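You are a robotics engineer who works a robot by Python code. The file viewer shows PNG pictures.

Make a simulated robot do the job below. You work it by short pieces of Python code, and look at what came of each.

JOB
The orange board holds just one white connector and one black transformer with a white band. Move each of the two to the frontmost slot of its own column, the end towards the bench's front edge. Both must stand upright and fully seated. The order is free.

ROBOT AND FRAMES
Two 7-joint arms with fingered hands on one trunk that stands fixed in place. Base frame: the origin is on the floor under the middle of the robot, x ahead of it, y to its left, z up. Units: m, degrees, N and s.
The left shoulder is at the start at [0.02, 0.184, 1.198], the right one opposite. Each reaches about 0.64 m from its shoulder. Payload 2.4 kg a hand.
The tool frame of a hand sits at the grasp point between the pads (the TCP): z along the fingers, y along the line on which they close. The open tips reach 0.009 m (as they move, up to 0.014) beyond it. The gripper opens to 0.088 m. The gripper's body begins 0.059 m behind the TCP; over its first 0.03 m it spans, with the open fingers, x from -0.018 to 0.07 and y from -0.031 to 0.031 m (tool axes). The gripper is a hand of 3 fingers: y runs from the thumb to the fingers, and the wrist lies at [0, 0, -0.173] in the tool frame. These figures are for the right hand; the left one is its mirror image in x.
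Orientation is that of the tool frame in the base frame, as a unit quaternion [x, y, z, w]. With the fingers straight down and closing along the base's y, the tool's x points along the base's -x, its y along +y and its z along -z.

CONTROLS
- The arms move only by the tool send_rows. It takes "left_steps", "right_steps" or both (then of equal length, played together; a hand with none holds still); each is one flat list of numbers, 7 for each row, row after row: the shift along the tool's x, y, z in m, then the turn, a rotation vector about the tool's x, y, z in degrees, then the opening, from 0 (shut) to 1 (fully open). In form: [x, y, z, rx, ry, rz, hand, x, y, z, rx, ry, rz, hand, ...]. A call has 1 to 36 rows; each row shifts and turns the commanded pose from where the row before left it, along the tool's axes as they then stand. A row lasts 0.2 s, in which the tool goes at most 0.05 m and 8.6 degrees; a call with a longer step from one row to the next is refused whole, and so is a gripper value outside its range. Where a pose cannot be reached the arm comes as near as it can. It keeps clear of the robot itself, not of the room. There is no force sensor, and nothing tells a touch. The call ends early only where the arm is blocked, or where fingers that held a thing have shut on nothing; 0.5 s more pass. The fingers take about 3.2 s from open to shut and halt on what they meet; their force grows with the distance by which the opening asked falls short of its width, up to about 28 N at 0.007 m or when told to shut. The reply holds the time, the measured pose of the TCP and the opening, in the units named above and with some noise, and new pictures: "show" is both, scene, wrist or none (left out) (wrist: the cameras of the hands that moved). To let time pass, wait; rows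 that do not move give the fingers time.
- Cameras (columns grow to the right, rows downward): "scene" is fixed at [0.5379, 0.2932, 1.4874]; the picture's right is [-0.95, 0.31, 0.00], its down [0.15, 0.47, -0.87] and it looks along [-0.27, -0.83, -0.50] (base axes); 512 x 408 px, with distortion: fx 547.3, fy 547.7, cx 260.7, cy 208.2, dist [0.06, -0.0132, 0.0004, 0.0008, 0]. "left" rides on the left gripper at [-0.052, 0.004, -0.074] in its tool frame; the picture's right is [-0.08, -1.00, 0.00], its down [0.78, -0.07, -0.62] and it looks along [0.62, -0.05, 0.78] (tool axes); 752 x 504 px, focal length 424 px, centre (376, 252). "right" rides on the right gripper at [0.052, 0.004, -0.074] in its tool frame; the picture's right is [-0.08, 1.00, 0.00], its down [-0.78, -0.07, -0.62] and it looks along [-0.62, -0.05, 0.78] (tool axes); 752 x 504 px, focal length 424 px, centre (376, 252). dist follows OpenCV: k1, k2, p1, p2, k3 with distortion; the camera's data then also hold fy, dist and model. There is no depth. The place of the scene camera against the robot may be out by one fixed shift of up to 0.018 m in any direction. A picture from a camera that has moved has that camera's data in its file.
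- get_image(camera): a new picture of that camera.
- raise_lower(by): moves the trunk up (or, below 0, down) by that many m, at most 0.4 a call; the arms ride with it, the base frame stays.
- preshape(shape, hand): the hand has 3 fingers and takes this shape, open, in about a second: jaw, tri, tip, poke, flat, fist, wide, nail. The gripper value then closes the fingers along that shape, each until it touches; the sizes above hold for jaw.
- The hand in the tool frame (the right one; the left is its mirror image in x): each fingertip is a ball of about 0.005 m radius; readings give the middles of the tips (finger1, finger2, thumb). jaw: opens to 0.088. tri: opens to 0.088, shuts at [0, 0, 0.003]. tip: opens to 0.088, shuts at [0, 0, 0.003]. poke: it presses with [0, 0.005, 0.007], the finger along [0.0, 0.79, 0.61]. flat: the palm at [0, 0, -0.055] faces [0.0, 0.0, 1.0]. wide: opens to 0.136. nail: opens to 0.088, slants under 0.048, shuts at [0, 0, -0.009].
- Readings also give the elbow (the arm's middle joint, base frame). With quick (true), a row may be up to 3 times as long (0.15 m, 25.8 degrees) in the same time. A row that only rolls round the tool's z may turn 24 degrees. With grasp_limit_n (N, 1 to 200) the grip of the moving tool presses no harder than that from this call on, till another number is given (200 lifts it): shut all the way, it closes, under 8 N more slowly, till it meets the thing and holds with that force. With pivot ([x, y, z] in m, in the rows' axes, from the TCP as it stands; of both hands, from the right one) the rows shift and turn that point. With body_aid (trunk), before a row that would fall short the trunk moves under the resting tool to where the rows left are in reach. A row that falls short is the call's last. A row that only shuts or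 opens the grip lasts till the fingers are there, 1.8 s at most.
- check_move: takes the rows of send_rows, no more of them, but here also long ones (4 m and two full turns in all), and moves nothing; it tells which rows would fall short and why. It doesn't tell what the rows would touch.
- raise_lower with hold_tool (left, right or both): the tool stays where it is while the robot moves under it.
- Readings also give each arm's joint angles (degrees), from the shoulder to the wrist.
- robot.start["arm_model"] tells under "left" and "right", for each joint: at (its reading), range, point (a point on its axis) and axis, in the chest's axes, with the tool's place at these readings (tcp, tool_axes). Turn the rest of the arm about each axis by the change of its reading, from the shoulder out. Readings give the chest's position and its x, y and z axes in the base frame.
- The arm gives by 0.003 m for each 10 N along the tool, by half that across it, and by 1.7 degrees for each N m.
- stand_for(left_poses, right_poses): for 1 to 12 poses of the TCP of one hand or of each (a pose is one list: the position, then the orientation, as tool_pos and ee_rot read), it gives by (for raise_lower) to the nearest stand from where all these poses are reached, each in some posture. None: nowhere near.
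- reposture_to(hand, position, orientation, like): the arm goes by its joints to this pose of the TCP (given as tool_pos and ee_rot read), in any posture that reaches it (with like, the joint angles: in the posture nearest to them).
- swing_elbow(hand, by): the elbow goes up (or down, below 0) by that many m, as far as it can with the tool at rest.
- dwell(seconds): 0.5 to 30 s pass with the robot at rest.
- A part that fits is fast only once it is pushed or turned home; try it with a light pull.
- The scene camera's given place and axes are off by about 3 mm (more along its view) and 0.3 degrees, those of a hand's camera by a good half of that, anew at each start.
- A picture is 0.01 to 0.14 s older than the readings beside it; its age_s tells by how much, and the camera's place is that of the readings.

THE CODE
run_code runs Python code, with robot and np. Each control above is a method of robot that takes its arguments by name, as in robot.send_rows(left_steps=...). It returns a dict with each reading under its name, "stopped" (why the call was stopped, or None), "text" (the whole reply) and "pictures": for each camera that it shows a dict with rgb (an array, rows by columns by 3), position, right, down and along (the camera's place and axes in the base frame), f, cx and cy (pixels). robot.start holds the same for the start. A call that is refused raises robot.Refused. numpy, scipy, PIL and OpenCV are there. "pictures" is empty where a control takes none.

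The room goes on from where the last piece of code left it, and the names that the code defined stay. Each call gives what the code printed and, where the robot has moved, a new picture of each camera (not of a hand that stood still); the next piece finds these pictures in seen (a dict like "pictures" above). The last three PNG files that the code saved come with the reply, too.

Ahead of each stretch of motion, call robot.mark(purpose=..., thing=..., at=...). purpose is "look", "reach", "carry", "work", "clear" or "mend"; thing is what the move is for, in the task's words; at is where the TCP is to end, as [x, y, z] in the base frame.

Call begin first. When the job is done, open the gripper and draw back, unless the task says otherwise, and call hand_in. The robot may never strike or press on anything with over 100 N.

Request:
begin()

```text
The code runs in /workdir/runs/start0.
t: 0.0
left_tool_pos: [0.3261, -0.0129, 1.1904]
left_ee_rot: [0.0, 1.0, 0.0, 0.001]
left_grip_width: 0.0881
left_shape: jaw
left_fingertips: [[-0.0087, 0.0493, 0.0027], [0.0076, 0.0485, 0.0033], [-0.0001, -0.05, 0.0035]]
left_joint angles: [125.8, 4.9, 79.0, 73.6, 126.1, 93.6, -23.6]
left_elbow: [0.2187, 0.1806, 1.3362]
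right_tool_pos: [0.198, -0.3073, 1.1517]
right_ee_rot: [0.0, 1.0, 0.001, 0.0]
right_grip_width: 0.0881
right_shape: jaw
right_fingertips: [[0.0082, 0.0484, 0.0038], [-0.0078, 0.0488, 0.0046], [-0.0006, -0.0505, 0.0026]]
right_joint angles: [169.6, -13.1, -45.8, 127.4, 20.0, -56.3, -146.3]
right_elbow: [0.0802, -0.1481, 1.4281]
trunk travel left (down, up): [-0.411, 0.419]
chest position: [0.0006, 0.0004, 1.1964]
chest axes: [[1.0, 0.0, -0.0002], [0.0, 1.0, 0.0001], [0.0002, -0.0001, 1.0]]
at 0 s; pictures: scene, right, left
```

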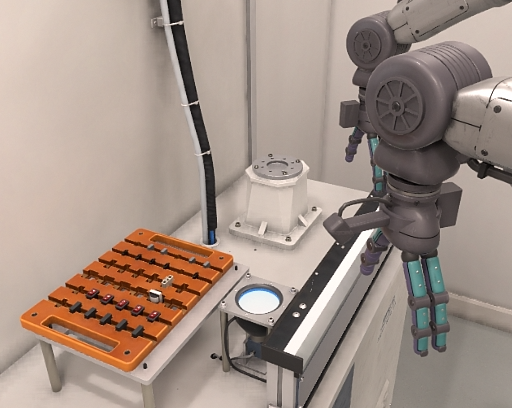

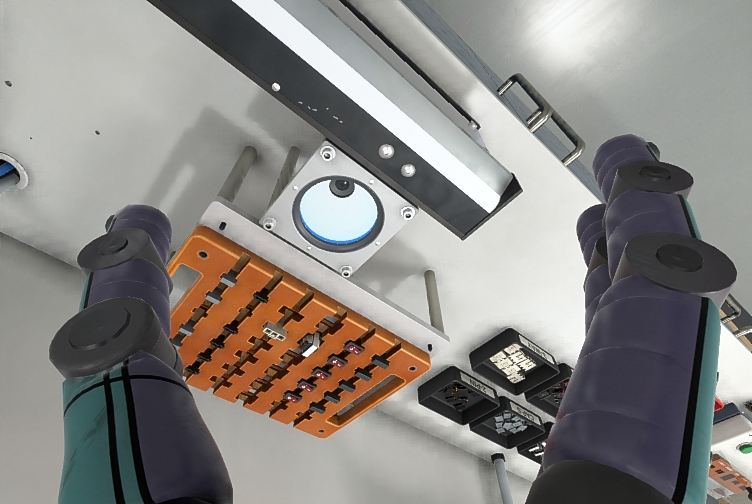

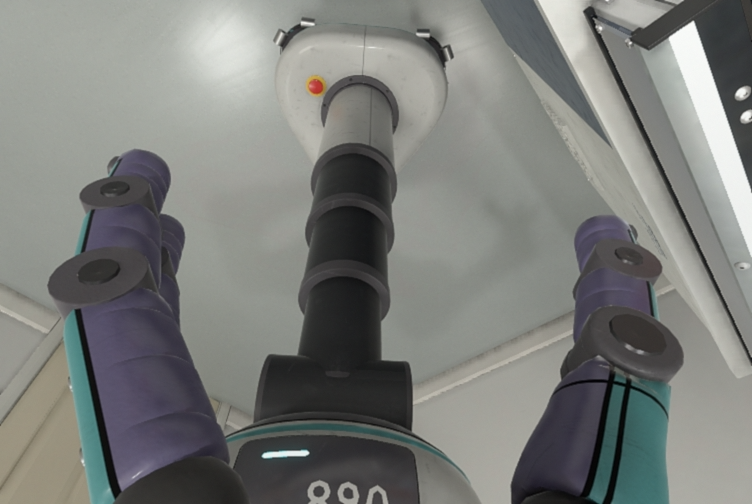

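```python
from PIL import Image
import cv2
print(robot.start.keys())
for k,v in robot.start['pictures'].items():
    print(k,{a:b for a,b in v.items() if a!='rgb'})
print(robot.start['arm_model'])
def crop(p,box,s,name):
    im=Image.fromarray(p['rgb']).crop(box)
    im=im.resize((int(im.width*s),int(im.height*s)),Image.BICUBIC); im.save(name)
P0=robot.start['pictures']
crop(P0['scene'],(10,210,260,390),5,'a.png')
crop(P0['right'],(160,200,460,450),4,'b.png')
```

```text
dict_keys(['stopped', 'text', 't', 'left_tool_pos', 'left_ee_rot', 'left_grip_width', 'left_shape', 'left_fingertips', 'left_joint angles', 'left_elbow', 'right_tool_pos', 'right_ee_rot', 'right_grip_width', 'right_shape', 'right_fingertips', 'right_joint angles', 'right_elbow', 'trunk travel left (down, up)', 'chest position', 'chest axes', 'pictures', 'arm_model'])
scene {'position': array([0.5379, 0.2932, 1.4874]), 'right': array([-0.9518,  0.3067,  0.    ]), 'down': array([ 0.1527,  0.4739, -0.8672]), 'along': array([-0.2659, -0.8254, -0.4979]), 'f': 547.3, 'cx': 260.7, 'cy': 208.2, 'fy': 547.7, 'dist': array([ 0.06  , -0.0132,  0.0004,  0.0008,  0.    ]), 'model': 'radial', 'age_s': 0.1}
right {'position': array([ 0.1451, -0.3027,  1.2248]), 'right': array([0.0846, 0.9964, 0.0017]), 'down': array([ 0.7821, -0.0674,  0.6195]), 'along': array([ 0.6174, -0.051 , -0.7851]), 'f': 424.0, 'cx': 376.0, 'cy': 252.0, 'age_s': 0.084}
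left {'position': array([ 0.3774, -0.0102,  1.2648]), 'right': array([ 0.0853, -0.9963, -0.0017]), 'down': array([-0.7815, -0.0679,  0.6202]), 'along': array([-0.6181, -0.0516, -0.7844]), 'f': 424.0, 'cx': 376.0, 'cy': 252.0, 'age_s': 0.089}
{'left': {'at': [125.82, 4.9, 78.97, 73.63, 126.12, 93.56, -23.6], 'range': [[-66.0, 170.0], [-23.0, 147.0], [-147.0, 147.0], [2.0, 144.0], [-164.0, 164.0], [-115.0, 115.0], [-172.0, 172.0]], 'point': [[0.0197, 0.1232, 0.0002], [0.0197, 0.1844, 0.0002], [0.0777, 0.1905, 0.0421], [0.2177, 0.1792, 0.137], [0.265, 0.124, 0.1568], [0.3251, -0.0133, 0.1662], [0.3252, -0.0133, 0.1112]], 'axis': [[0.0, -1.0, 0.0001], [-0.5854, 0.0, 0.8108], [-0.8078, -0.0854, -0.5832], [0.5613, 0.1906, -0.8054], [-0.4004, 0.9142, -0.0626], [0.916, 0.4013, 0.0014], [-0.0015, 0.0, 1.0]], 'slides': [False, False, False, False, False, False, False], 'tcp': [0.3253, -0.0133, -0.0069], 'tool_axes': [[-1.0, -0.001, -0.0015], [-0.001, 1.0, 0.0], [0.0015, 0.0, -1.0]]}, 'right': {'at': [169.6, -13.1, -45.78, 127.44, 20.05, -56.27, -146.33], 'range': [[-66.0, 170.0], [-23.0, 147.0], [-147.0, 147.0], [2.0, 144.0], [-164.0, 164.0], [-115.0, 115.0], [-172.0, 172.0]], 'point': [[0.0197, -0.1231, 0.0002], [0.0197, -0.1843, 0.0002], [0.0323, -0.168, 0.069], [0.0805, -0.1483, 0.2303], [0.1281, -0.2036, 0.2115], [0.1974, -0.3075, 0.1281], [0.1974, -0.3075, 0.0731]], 'axis': [[0.0, -1.0, 0.0001], [0.9836, 0.0, -0.1803], [0.1757, 0.2267, 0.958], [0.6764, 0.6793, -0.2848], [0.4611, -0.692, -0.5554], [-0.8323, -0.5543, -0.0003], [0.0002, 0.0002, -1.0]], 'slides': [False, False, False, False, False, False, False], 'tcp': [0.1974, -0.3075, -0.045], 'tool_axes': [[-1.0, 0.0, -0.0002], [0.0, 1.0, 0.0002], [0.0002, 0.0002, -1.0]]}}
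at 0 s; pictures: a.png, b.png
```

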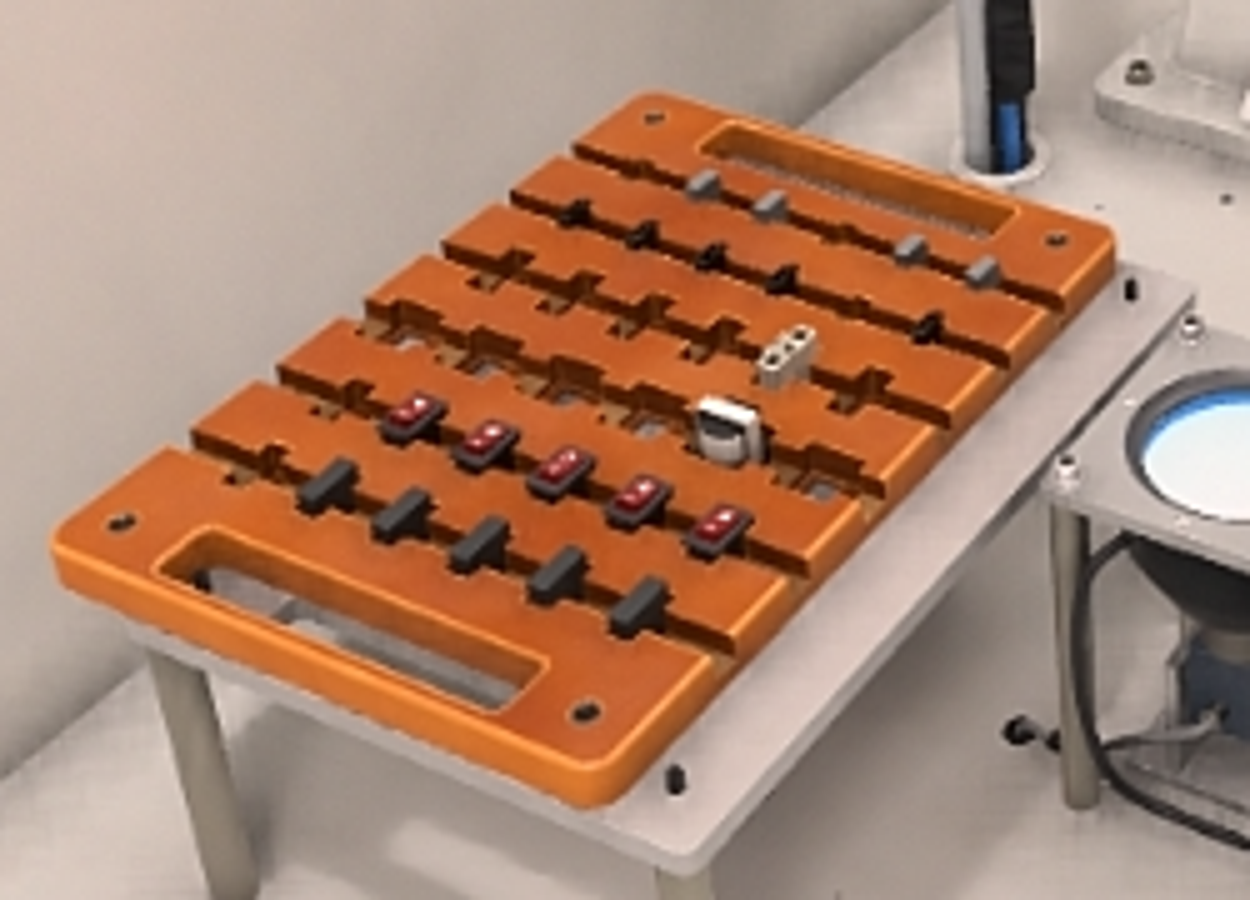

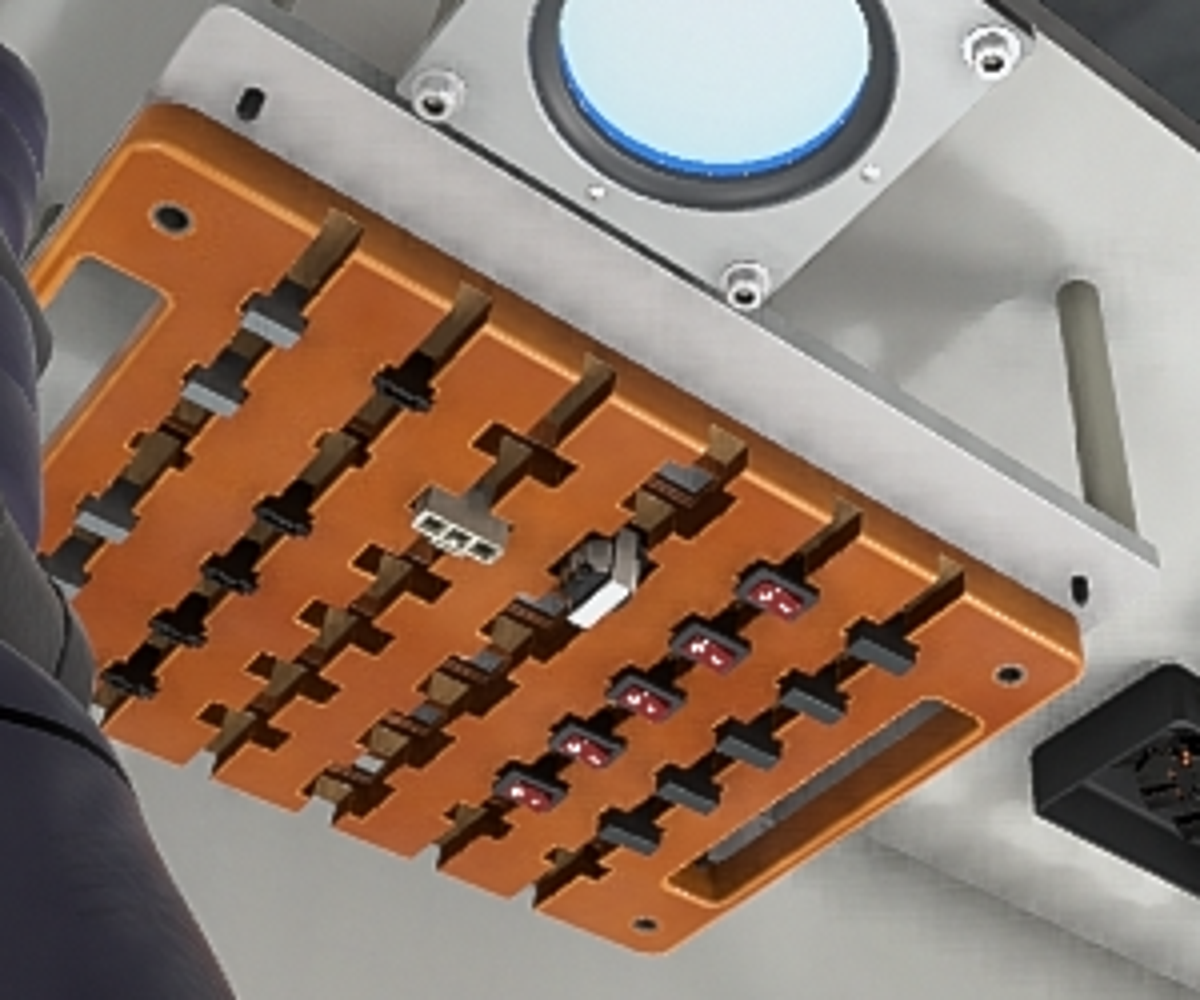

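```python
from scipy.spatial.transform import Rotation as Rot
np.set_printoptions(precision=4,suppress=True,linewidth=150)
def ray(p,uv):
    u,v=uv
    if 'dist' in p:
        K=np.array([[p['f'],0,p['cx']],[0,p.get('fy',p['f']),p['cy']],[0,0,1]])
        x,y=cv2.undistortPoints(np.array([[[u,v]]],float),K,np.array(p['dist']))[0,0]
    else: x,y=(u-p['cx'])/p['f'],(v-p['cy'])/p['f']
    d=x*np.array(p['right'])+y*np.array(p['down'])+np.array(p['along'])
    return np.array(p['position']),d/np.linalg.norm(d)
def proj(p,X):
    X=np.atleast_2d(X)-p['position']
    c=np.stack([X@p['right'],X@p['down'],X@p['along']],1)
    K=np.array([[p['f'],0,p['cx']],[0,p.get('fy',p['f']),p['cy']],[0,0,1]])
    return cv2.projectPoints(c,np.zeros(3),np.zeros(3),K,np.array(p.get('dist',np.zeros(5)),float))[0][:,0]
def tri(rs):
    A=np.zeros((3,3));b=np.zeros(3)
    for o,d in rs:
        M=np.eye(3)-np.outer(d,d);A+=M;b+=M@o
    X=np.linalg.solve(A,b)
    return X,[np.linalg.norm(np.cross(X-o,d)) for o,d in rs]
def onz(p,uv,z):
    o,d=ray(p,uv);return o+d*(z-o[2])/d[2]
S=lambda x,y:(10+x/5-.5,210+y/5-.5)
Rr=lambda x,y:(160+x/4-.5,200+y/4-.5)
pts={'h1':((1057,240),(171,218)),'h2':((586,711),(1010,674)),'h3':((121,523),(645,924)),'conn':((788,346),(458,538)),'tr':((729,408),(598,603)),'sw1':((720,524),(775,598)),'sw5':((412,411),(530,793)),'pin1':((1131,282),(247,112)),'pin2':((675,770),(1080,598))}
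X={}
for k,(a,b) in pts.items():
    X[k],e=tri([ray(P0['scene'],S(*a)),ray(P0['right'],Rr(*b))]);print(k,X[k],np.round(e,4))
for a,b in (('h1','h2'),('h2','h3'),('sw1','sw5')):
    d=X[b]-X[a];print(np.linalg.norm(d),np.degrees(np.arctan2(d[1],d[0])))
```

```text
h1 [ 0.3625 -0.4736  0.9369] [0.0019 0.0019]
h2 [ 0.5411 -0.2966  0.9359] [0.0018 0.0018]
h3 [ 0.6649 -0.4199  0.9352] [0.0019 0.0019]
conn [ 0.4626 -0.4323  0.9443] [0.0018 0.0018]
tr [ 0.4857 -0.4008  0.9484] [0.0019 0.0019]
sw1 [ 0.4957 -0.3565  0.9414] [0.0014 0.0014]
sw5 [ 0.5796 -0.4394  0.941 ] [0.0022 0.0022]
pin1 [ 0.3418 -0.4524  0.929 ] [0.0019 0.0019]
pin2 [ 0.5204 -0.2761  0.9273] [0.0015 0.0015]
0.25136434250971196 44.74809581581688
0.17473029269693974 -44.85828498419476
0.11793351226289187 -44.65160546044728
at 0 s; pictures: none, as the robot has not moved
```

```python
def avg(cam,n=8):
    ps=[]
    for i in range(n):
        r=robot.get_image(camera=cam); ps.append(r['pictures'][cam])
    p=dict(ps[0]); p['rgb']=np.mean([q['rgb'] for q in ps],0).round().astype(np.uint8)
    for k in ('position','right','down','along'): p[k]=np.mean([q[k] for q in ps],0)
    p['pos_sd']=np.std([q['position'] for q in ps],0)
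    return p,r
A_s,r=avg('scene');A_r,r=avg('right')
print(r['text']); print(A_r['pos_sd'],A_r['position'])
ang=np.radians(45)
U=np.array([np.cos(ang),np.sin(ang),0]);V=np.array([np.sin(ang),-np.cos(ang),0]);Z=np.array([0,0,1.])
O=np.array([0.4518,-0.3851,0])
def B(u,v,z): return O+u*U+v*V+z*Z
def toB(X): return np.array([(X-O)@U,(X-O)@V,X[2]])
def rect(p,z,ur,vr,res=0.0001,grid=0.01):
    us=np.arange(ur[0],ur[1],res);vs=np.arange(vr[0],vr[1],res)
    uu,vv=np.meshgrid(us,vs)
    W=O+uu.reshape(-1,1)*U+vv.reshape(-1,1)*V+z*Z
    m=proj(p,W).reshape(len(vs),len(us),2).astype(np.float32)
    im=cv2.remap(p['rgb'],m[...,0],m[...,1],cv2.INTER_CUBIC)
    if grid:
        for u in np.arange(np.ceil(ur[0]/grid)*grid,ur[1],grid):
            x=int(round((u-ur[0])/res));cv2.line(im,(x,0),(x,12),(0,255,255),1);cv2.putText(im,'%d'%round(u*1000),(x+2,22),0,.4,(0,255,255))
            for v in np.arange(np.ceil(vr[0]/grid)*grid,vr[1],grid):
                cv2.circle(im,(x,int(round((v-vr[0])/res))),1,(0,255,255),-1)
        for v in np.arange(np.ceil(vr[0]/grid)*grid,vr[1],grid):
            y=int(round((v-vr[0])/res));cv2.line(im,(0,y),(12,y),(0,255,255),1);cv2.putText(im,'%d'%round(v*1000),(14,y+4),0,.4,(0,255,255))
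    return im
Image.fromarray(rect(A_s,0.936,(-.06,.06),(-.025,.085))).save('a.png')
Image.fromarray(rect(A_r,0.936,(-.06,.06),(-.025,.085))).save('b.png')
crop(A_s,(125,262,200,322),14,'c.png')
```

```text
taken
[0. 0. 0.] [ 0.1451 -0.3027  1.2248]
at 0 s; pictures: a.png, b.png, c.png
```

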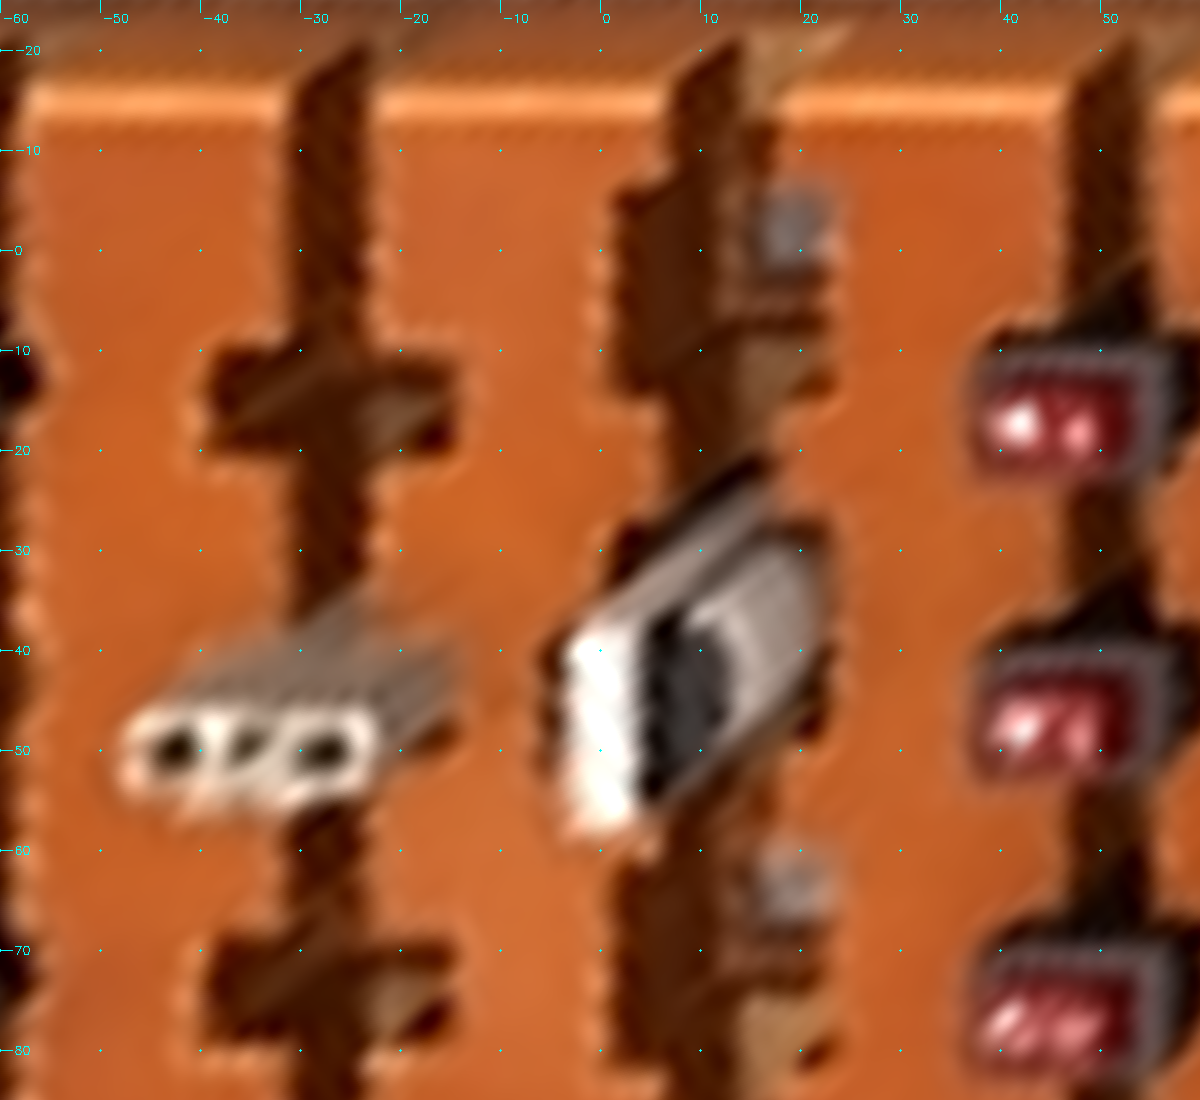

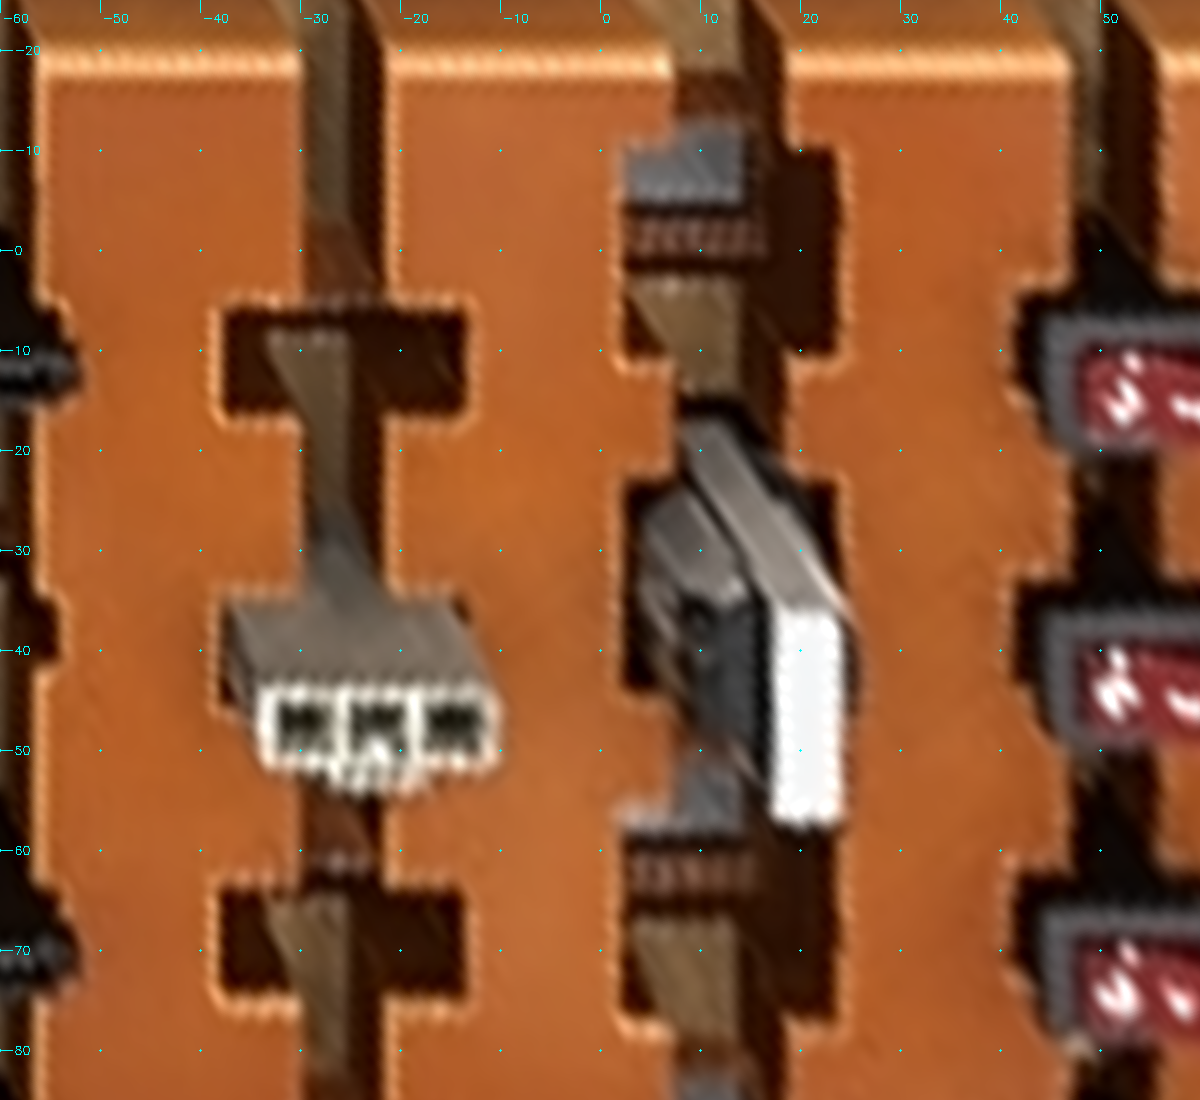

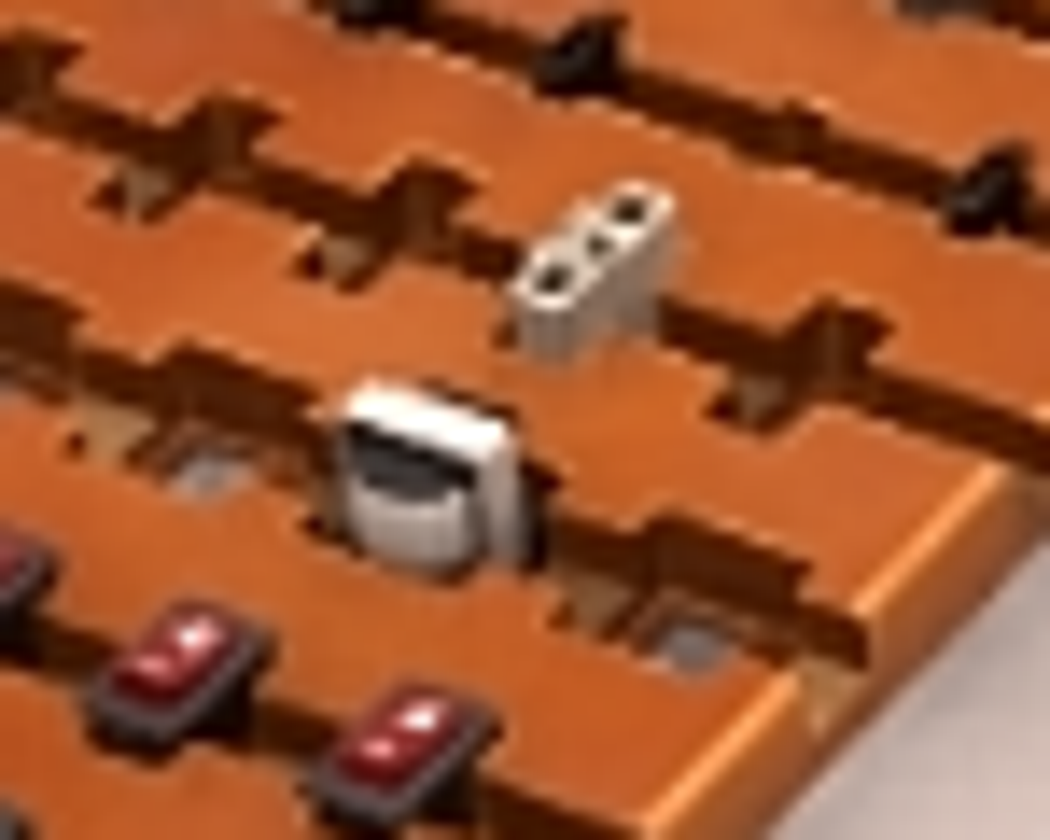

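```python
A_l,_=avg('left')
crop(A_s,(340,220,470,370),7,'a.png')
st=robot.start
def pose(r,h='right'): return np.array(r[h+'_tool_pos']),Rot.from_quat(r[h+'_ee_rot'])
im=A_r['rgb'].copy();im=cv2.resize(im,None,fx=2,fy=2,interpolation=cv2.INTER_CUBIC)
p,R=pose(st)
for t in st['right_fingertips']:
    W=p+R.apply(t);uv=proj(A_r,W)[0];d=(W-A_r['position'])@A_r['along']
    cv2.circle(im,tuple(int(x) for x in (uv+.5)*2),int(0.005/d*424*2),(255,255,0),1)
Image.fromarray(im).save('b.png')
def ori(yaxis,tilt,tdir):
    z=-Z*np.cos(np.radians(tilt))+tdir*np.sin(np.radians(tilt))
    y=yaxis-z*(yaxis@z);y/=np.linalg.norm(y)
    return Rot.from_matrix(np.stack([np.cross(y,z),y,z],1))
for nm,P in (('conn',B(-.0257,.040,.944)),('tr',B(.013,.0335,.945))):
  for yn,ya in (('+U',U),('-U',-U),('+V',V),('-V',-V)):
    for t in (0,10,14,17,20,24,28,35):
        R=ori(ya,t,V)
        try:
            r=robot.stand_for(right_poses=[list(P)+list(R.as_quat())])
            print(nm,yn,t,r['text'][:150].replace('\n',' | '))
        except robot.Refused as e: print(nm,yn,t,'ref',e)
```

```text
conn +U 0 by: None
conn +U 10 by: None
conn +U 14 by: None
conn +U 17 by: None
conn +U 20 by: None
conn +U 24 by: -0.1
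conn +U 28 by: -0.1
conn +U 35 by: -0.1
conn -U 0 by: None
conn -U 10 by: None
conn -U 14 by: None
conn -U 17 by: None
conn -U 20 by: None
conn -U 24 by: -0.1
conn -U 28 by: -0.1
conn -U 35 by: -0.1
conn +V 0 by: None
conn +V 10 by: None
conn +V 14 by: None
conn +V 17 by: None
conn +V 20 by: None
conn +V 24 by: -0.1
conn +V 28 by: -0.1
conn +V 35 by: -0.1
conn -V 0 by: None
conn -V 10 by: None
conn -V 14 by: None
conn -V 17 by: None
conn -V 20 by: None
conn -V 24 by: -0.1
conn -V 28 by: -0.1
conn -V 35 by: -0.1
tr +U 0 by: None
tr +U 10 by: None
tr +U 14 by: None
tr +U 17 by: None
tr +U 20 by: None
tr +U 24 by: None
tr +U 28 by: -0.1
tr +U 35 by: -0.1
tr -U 0 by: None
tr -U 10 by: None
tr -U 14 by: None
tr -U 17 by: None
tr -U 20 by: None
tr -U 24 by: None
tr -U 28 by: -0.1
tr -U 35 by: -0.1
tr +V 0 by: None
tr +V 10 by: None
tr +V 14 by: None
tr +V 17 by: None
tr +V 20 by: None
tr +V 24 by: None
tr +V 28 by: -0.1
tr +V 35 by: -0.1
tr -V 0 by: None
tr -V 10 by: None
tr -V 14 by: None
tr -V 17 by: None
tr -V 20 by: None
tr -V 24 by: None
tr -V 28 by: -0.1
tr -V 35 by: -0.1
at 0 s; pictures: scene, a.png, b.png
```

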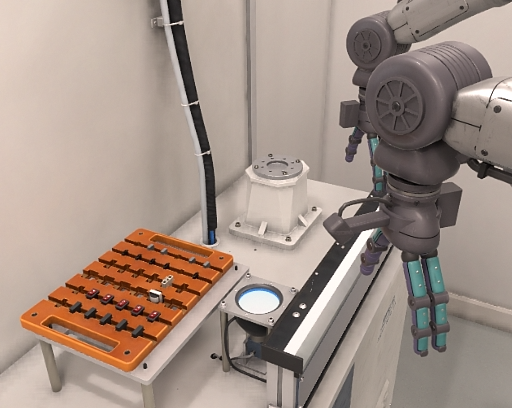

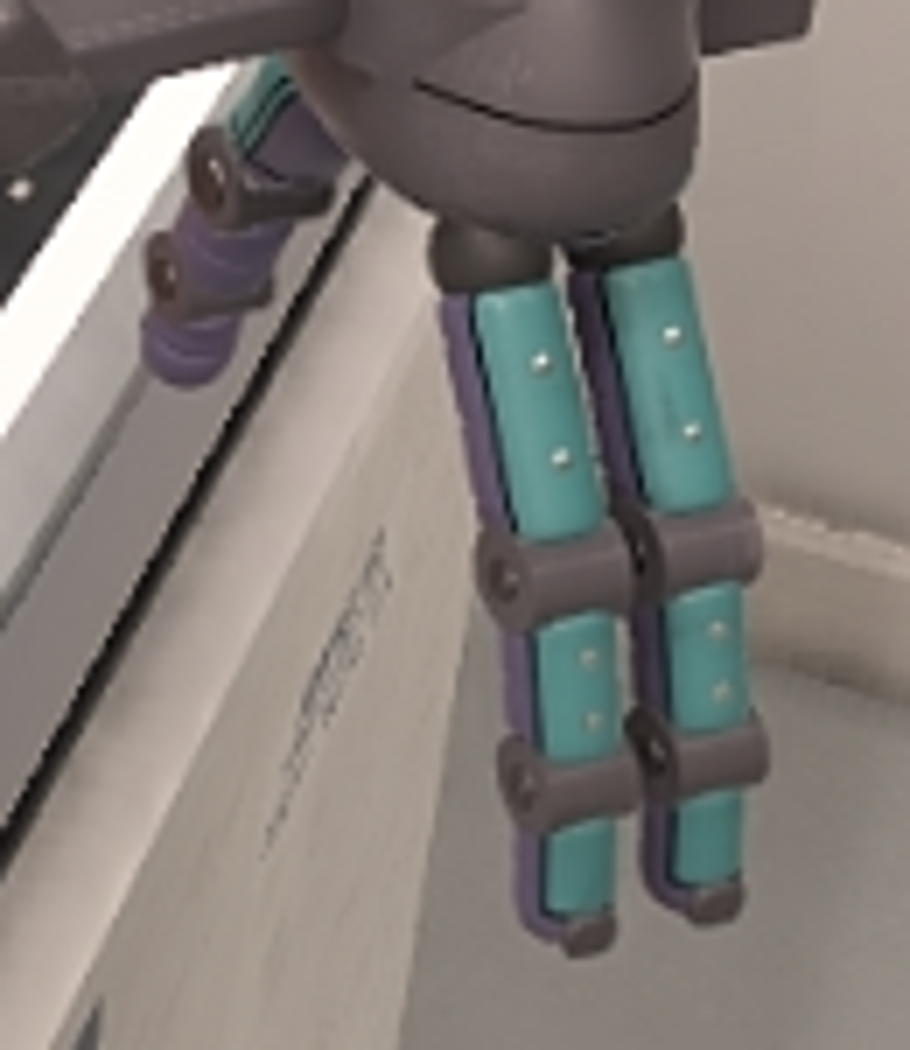

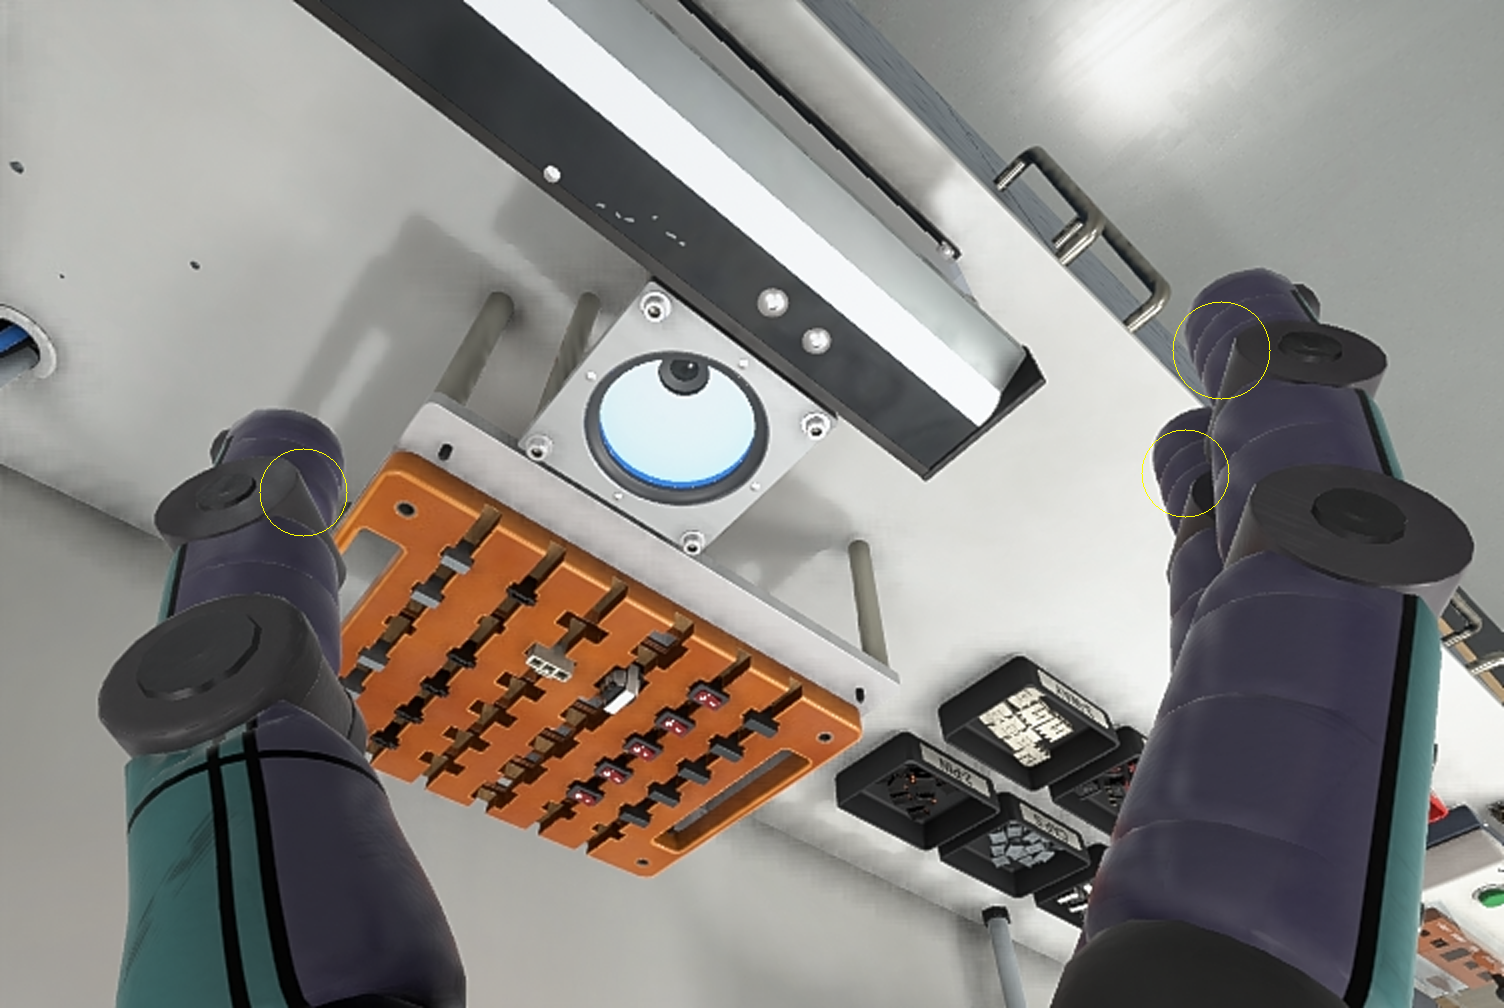

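```python
M=robot.start['arm_model']['right']
def fk(q):
    Rm=np.eye(3);t=np.zeros(3)
    for i in range(7):
        a=np.array(M['axis'][i]);a=a/np.linalg.norm(a);p=np.array(M['point'][i])
        Ri=Rot.from_rotvec(a*np.radians(q[i]-M['at'][i])).as_matrix()
        t=t+Rm@(p-Ri@p);Rm=Rm@Ri
    return Rm@M['tcp']+t,Rm@np.array(M['tool_axes']).T
for e in (2,10,20,25,30,40):
    q=list(M['at']);q[3]=e;p,Rm=fk(q);print(e,np.linalg.norm(p-Rm[:,2]*.173-M['point'][1]))
def grasp_ori(tilt,skew):
    return ori(U,tilt,V)*Rot.from_rotvec([0,0,np.radians(skew)])
sh=np.array([.0203,-.184])
for nm,P in (('conn',B(-.0257,.040,.945)),('tr',B(.013,.0335,.947))):
    for t in range(20,32,1):
        R=grasp_ori(t,13.8)
        w=P-R.apply([0,0,.173])
        r=robot.stand_for(right_poses=[list(P)+list(R.as_quat())])
        print(nm,t,round(np.linalg.norm(w[:2]-sh),4),round(w[2],3),r['text'])
print(grasp_ori(25,13.8).apply([8,32.5,0])@np.stack([U,V,Z],1))
# light bar
for a,b in (((297,312),(410,170)),((303,304),(386,151)),((336,247),(276,87))):
    Xx,e=tri([ray(A_s,a),ray(A_r,b)]);print(toB(Xx),e)
```

```text
2 0.4610194763793866
10 0.46298531066173526
20 0.4622755098468328
25 0.46060196750549737
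30 0.4580530381208157
40 0.4503501860514162
conn 20 0.4496 1.108 by: None
conn 21 0.4469 1.107 by: None
conn 22 0.4442 1.105 by: None
conn 23 0.4416 1.104 by: None
conn 24 0.4389 1.103 by: -0.1
conn 25 0.4363 1.102 by: -0.1
conn 26 0.4338 1.1 by: -0.1
conn 27 0.4312 1.099 by: -0.1
conn 28 0.4287 1.098 by: -0.1
conn 29 0.4261 1.096 by: -0.1
conn 30 0.4237 1.095 by: -0.1
conn 31 0.4212 1.093 by: -0.1
tr 20 0.4569 1.11 by: None
tr 21 0.4543 1.109 by: None
tr 22 0.4517 1.107 by: None
tr 23 0.4491 1.106 by: None
tr 24 0.4466 1.105 by: None
tr 25 0.444 1.104 by: None
tr 26 0.4415 1.102 by: None
tr 27 0.4391 1.101 by: -0.1
tr 28 0.4366 1.1 by: -0.1
tr 29 0.4342 1.098 by: -0.1
tr 30 0.4318 1.097 by: -0.1
tr 31 0.4294 1.095 by: -0.1
[33.4701 -0.0152 -0.0071]
[-0.0462 -0.1799  0.9463] [np.float64(0.0013294430847793383), np.float64(0.0013294430847793034)]
[-0.0689 -0.1797  0.9448] [np.float64(0.0010432645597514357), np.float64(0.001043264559751166)]
[-0.1537 -0.1939  1.0047] [np.float64(0.0024433090734447696), np.float64(0.002443309073444636)]
at 0 s; pictures: scene
```

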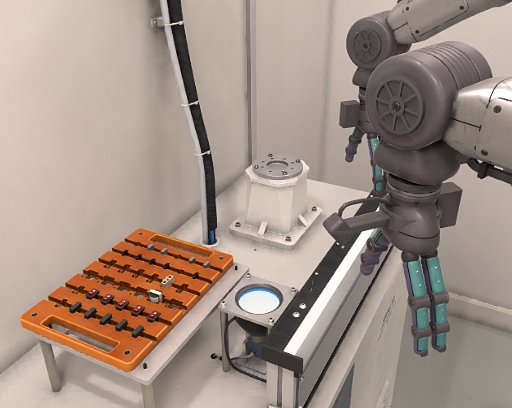

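```python
robot.mark(purpose='reach',thing='white connector',at=list(B(-.0257,.040,.945)))
r=robot.preshape(shape='tip',hand='right');print(r['text'])
last=r
```

```text
t: 0.9
left_tool_pos: [0.326, -0.0129, 1.1904]
left_ee_rot: [0.0, 1.0, 0.0, 0.001]
left_grip_width: 0.0881
left_shape: jaw
left_fingertips: [[-0.0087, 0.0493, 0.0027], [0.0076, 0.0485, 0.0033], [-0.0001, -0.05, 0.0035]]
left_joint angles: [125.8, 4.9, 79.0, 73.6, 126.1, 93.6, -23.6]
left_elbow: [0.2187, 0.1806, 1.3362]
right_tool_pos: [0.198, -0.3073, 1.1517]
right_ee_rot: [0.0, 1.0, 0.001, 0.0]
right_grip_width: 0.0881
right_shape: tip
right_fingertips: [[0.0082, 0.0484, 0.0038], [-0.0078, 0.0488, 0.0046], [-0.0006, -0.0505, 0.0026]]
right_joint angles: [169.6, -13.1, -45.8, 127.4, 20.0, -56.3, -146.3]
right_elbow: [0.0802, -0.1481, 1.4281]
trunk travel left (down, up): [-0.411, 0.419]
chest position: [0.0006, 0.0004, 1.1964]
chest axes: [[1.0, 0.0, -0.0002], [0.0, 1.0, 0.0001], [0.0002, -0.0001, 1.0]]
at 1 s; pictures: scene
```

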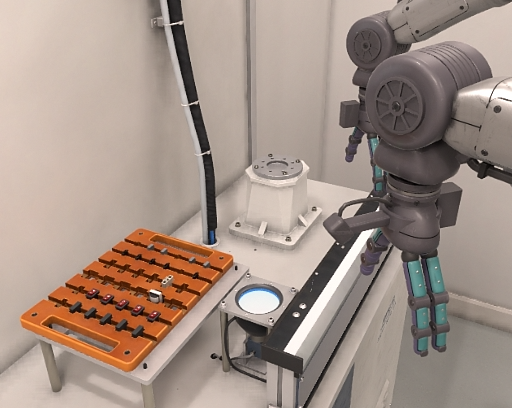

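```python
from scipy.spatial.transform import Slerp
cmd={'p':np.array(st['right_tool_pos']),'R':Rot.from_quat(st['right_ee_rot']),'g':1.0}
def rows_from(poses,c=None):
    c=c or cmd
    p,R=c['p'],c['R'];out=[]
    for (p2,R2,g) in poses:
        out+=list(R.inv().apply(p2-p))+list(np.degrees((R.inv()*R2).as_rotvec()))+[float(g)]
        p,R=p2,R2
    return [float(x) for x in out]
def line(p1,R1=None,g1=None,n=5,ease=True,c=None):
    c=c or cmd
    R1=c['R'] if R1 is None else R1; g1=c['g'] if g1 is None else g1
    sl=Slerp([0,1],Rot.concatenate([c['R'],R1]));out=[]
    for i in range(1,n+1):
        s=i/n; e=(3*s*s-2*s**3) if ease else s
        out.append((c['p']+(p1-c['p'])*e,sl(e),c['g']+(g1-c['g'])*s))
    return out
BM=np.stack([U,V,Z],1)
def report(r):
    p,R=pose(r)
    print('t',r['t'],'stopped',r['stopped'],'tcpB',toB(p)*1000,'err',(p-cmd['p'])@BM*1000,'rot err',np.degrees((R*cmd['R'].inv()).as_rotvec())@BM,'w',r['right_grip_width'])
    print(' q',r['right_joint angles'],'elbow',r['right_elbow'],'chest',r['chest position'])
    print(' tips',r['right_fingertips'])
    print(' tipsB',[list(np.round(toB(p+R.apply(t))*1000,1).tolist()) for t in r['right_fingertips']])
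def go(poses,**kw):
    global last
    r=robot.send_rows(right_steps=rows_from(poses),**kw)
    cmd['p'],cmd['R'],cmd['g']=poses[-1]
    last=r;report(r)
    if r['stopped']: print(r['text'])
    return r
Rc=grasp_ori(23,13.8)
path=line(B(-.0257,.037,1.07),Rc,0.37,n=16)
print(robot.check_move(right_steps=rows_from(path))['text'])
path2=path+[(B(-.0257,.039,1.035),Rc,.37),(B(.013,.033,1.037),grasp_ori(25,13.8),.37),(B(.013,.033,1.037),grasp_ori(23,0),.37),(B(.013,.033,1.037),grasp_ori(21,0),.37),(B(.013,.033,1.037),grasp_ori(19,0),.37)]
print(robot.check_move(right_steps=rows_from(path2))['text'])
```

```text
every row is in reach
right fingertips at the last pose, as now bent (base frame): [[0.498, -0.398, 1.069], [0.505, -0.411, 1.075], [0.418, -0.457, 1.063]]
every row is in reach
right fingertips at the last pose, as now bent (base frame): [[0.514, -0.361, 1.031], [0.525, -0.371, 1.037], [0.449, -0.436, 1.035]]
at 1 s; pictures: scene
```

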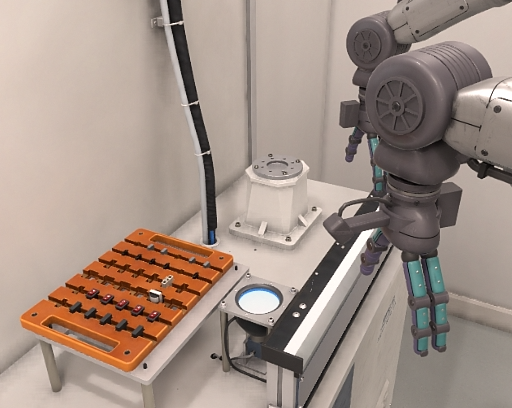

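```python
r=robot.raise_lower(by=-0.09);print(r['right_tool_pos'],r['chest position'],r['stopped'])
cmd['p']=cmd['p']+[0,0,-.09]
path=line(B(-.0257,.005,1.0),Rc,0.37,n=14)
c=robot.check_move(right_steps=rows_from(path))['text'];print(c)
if c.startswith('every'):
    r=go(path)
    A1,_=avg('right');r1=r
    crop(A1,(150,0,650,330),3,'a.png')
```

```text
[0.1982, -0.3071, 1.0616] [-0.0008, 0.0003, 1.1071] None
every row is in reach
right fingertips at the last pose, as now bent (base frame): [[0.475, -0.376, 0.999], [0.483, -0.389, 1.005], [0.396, -0.435, 0.993]]
t 5.9 stopped None tcpB [ -27.6479    6.4347 1001.8   ] err [-1.9479  1.4347  1.8   ] rot err [-0.1235 -0.0362  0.1153] w 0.0312
 q [120.2, 0.8, -50.8, 67.5, 46.9, -48.4, -81.9] elbow [0.2365, -0.207, 1.2107] chest [-0.0008, 0.0004, 1.1069]
 tips [[0.0081, 0.0205, 0.0034], [-0.0084, 0.0213, 0.0032], [-0.0005, -0.0207, 0.0034]]
 tipsB [[-5.8, 5.0, 997.5], [-8.9, 19.8, 1004.0], [-47.9, 3.7, 996.9]]
at 6 s; pictures: scene, right, left, a.png
```

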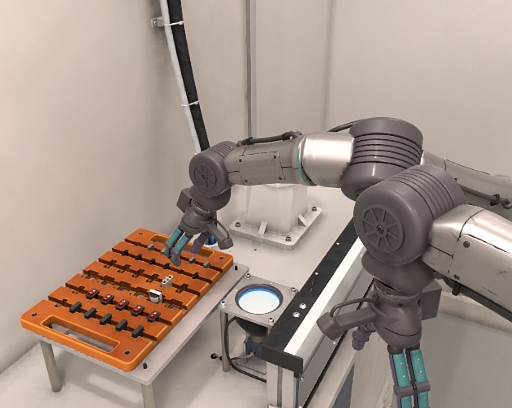

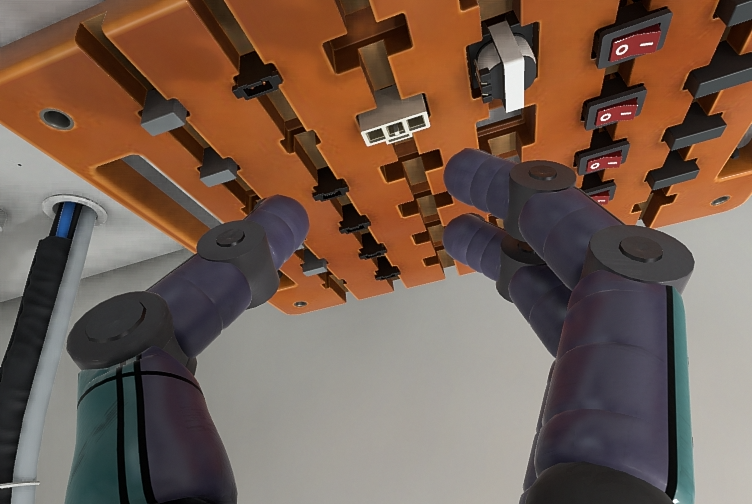

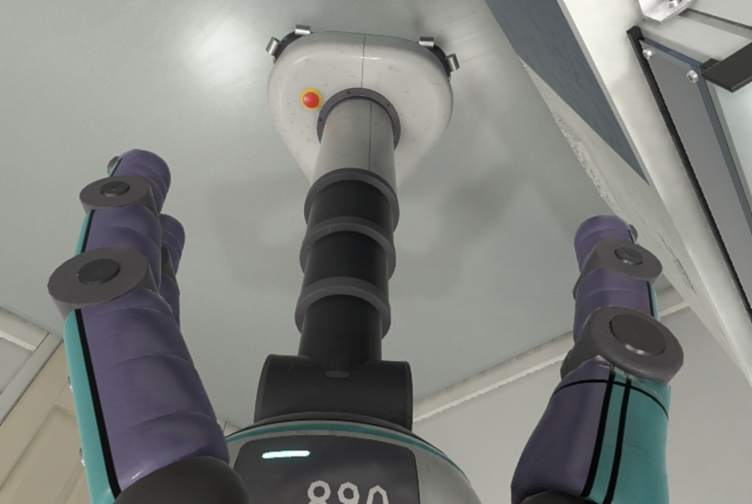

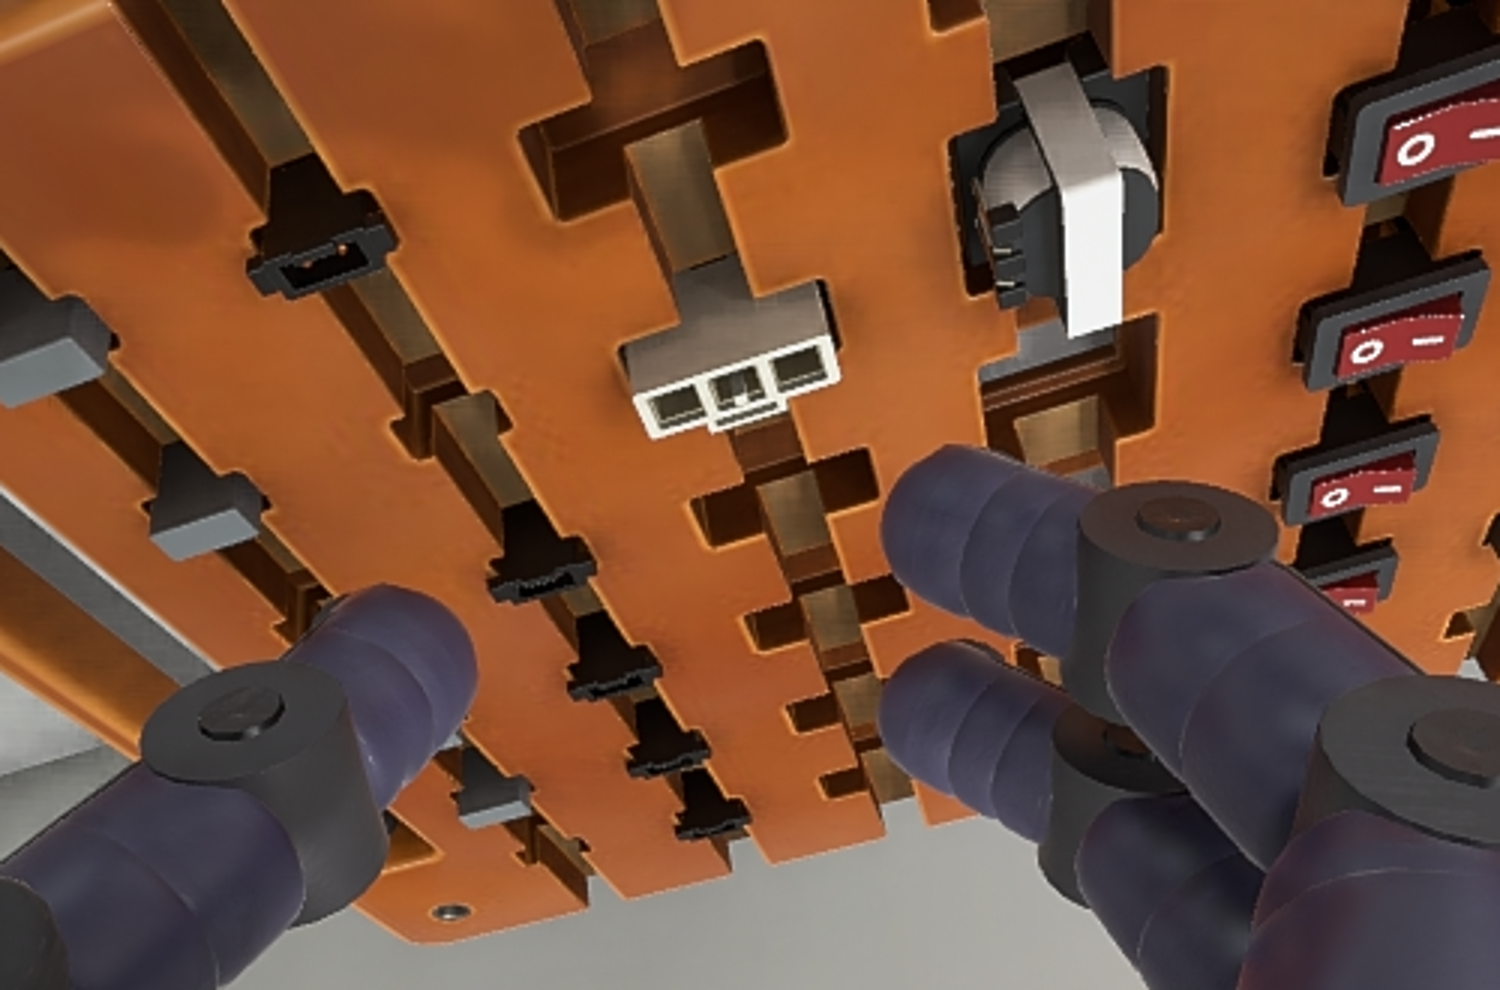

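```python
Image.fromarray(rect(A1,0.936,(-.06,.06),(-.005,.105))).save('a.png')
crop(A1,(440,0,570,160),8,'b.png')
crop(A1,(310,0,450,190),6,'c.png')
p,R=pose(r1)
print(R.inv().apply(A1['position']-p),[R.inv().apply(A1[k]) for k in('right','down','along')],toB(A1['position']))
p,R=pose(st)
print(R.inv().apply(A_r['position']-p),[R.inv().apply(A_r[k]) for k in('right','down','along')])
pp,Rm=fk(r1['right_joint angles']);print(pp+r1['chest position'],r1['right_tool_pos'],cmd['p'])
```

```text
[ 0.0534  0.0047 -0.0739] [array([-0.0883,  0.9961, -0.    ]), array([-0.7795, -0.0691, -0.6227]), array([-0.6203, -0.0549,  0.7824])] [-0.0105 -0.0693  1.0498]
[ 0.0529  0.0047 -0.0731] [array([-0.0846,  0.9964,  0.0003]), array([-0.7821, -0.0662, -0.6196]), array([-0.6174, -0.0526,  0.785 ])]
[ 0.4357 -0.4076  1.0016] [0.4368, -0.4092, 1.0018] [ 0.4372 -0.4068  1.    ]
at 6 s; pictures: a.png, b.png, c.png
```

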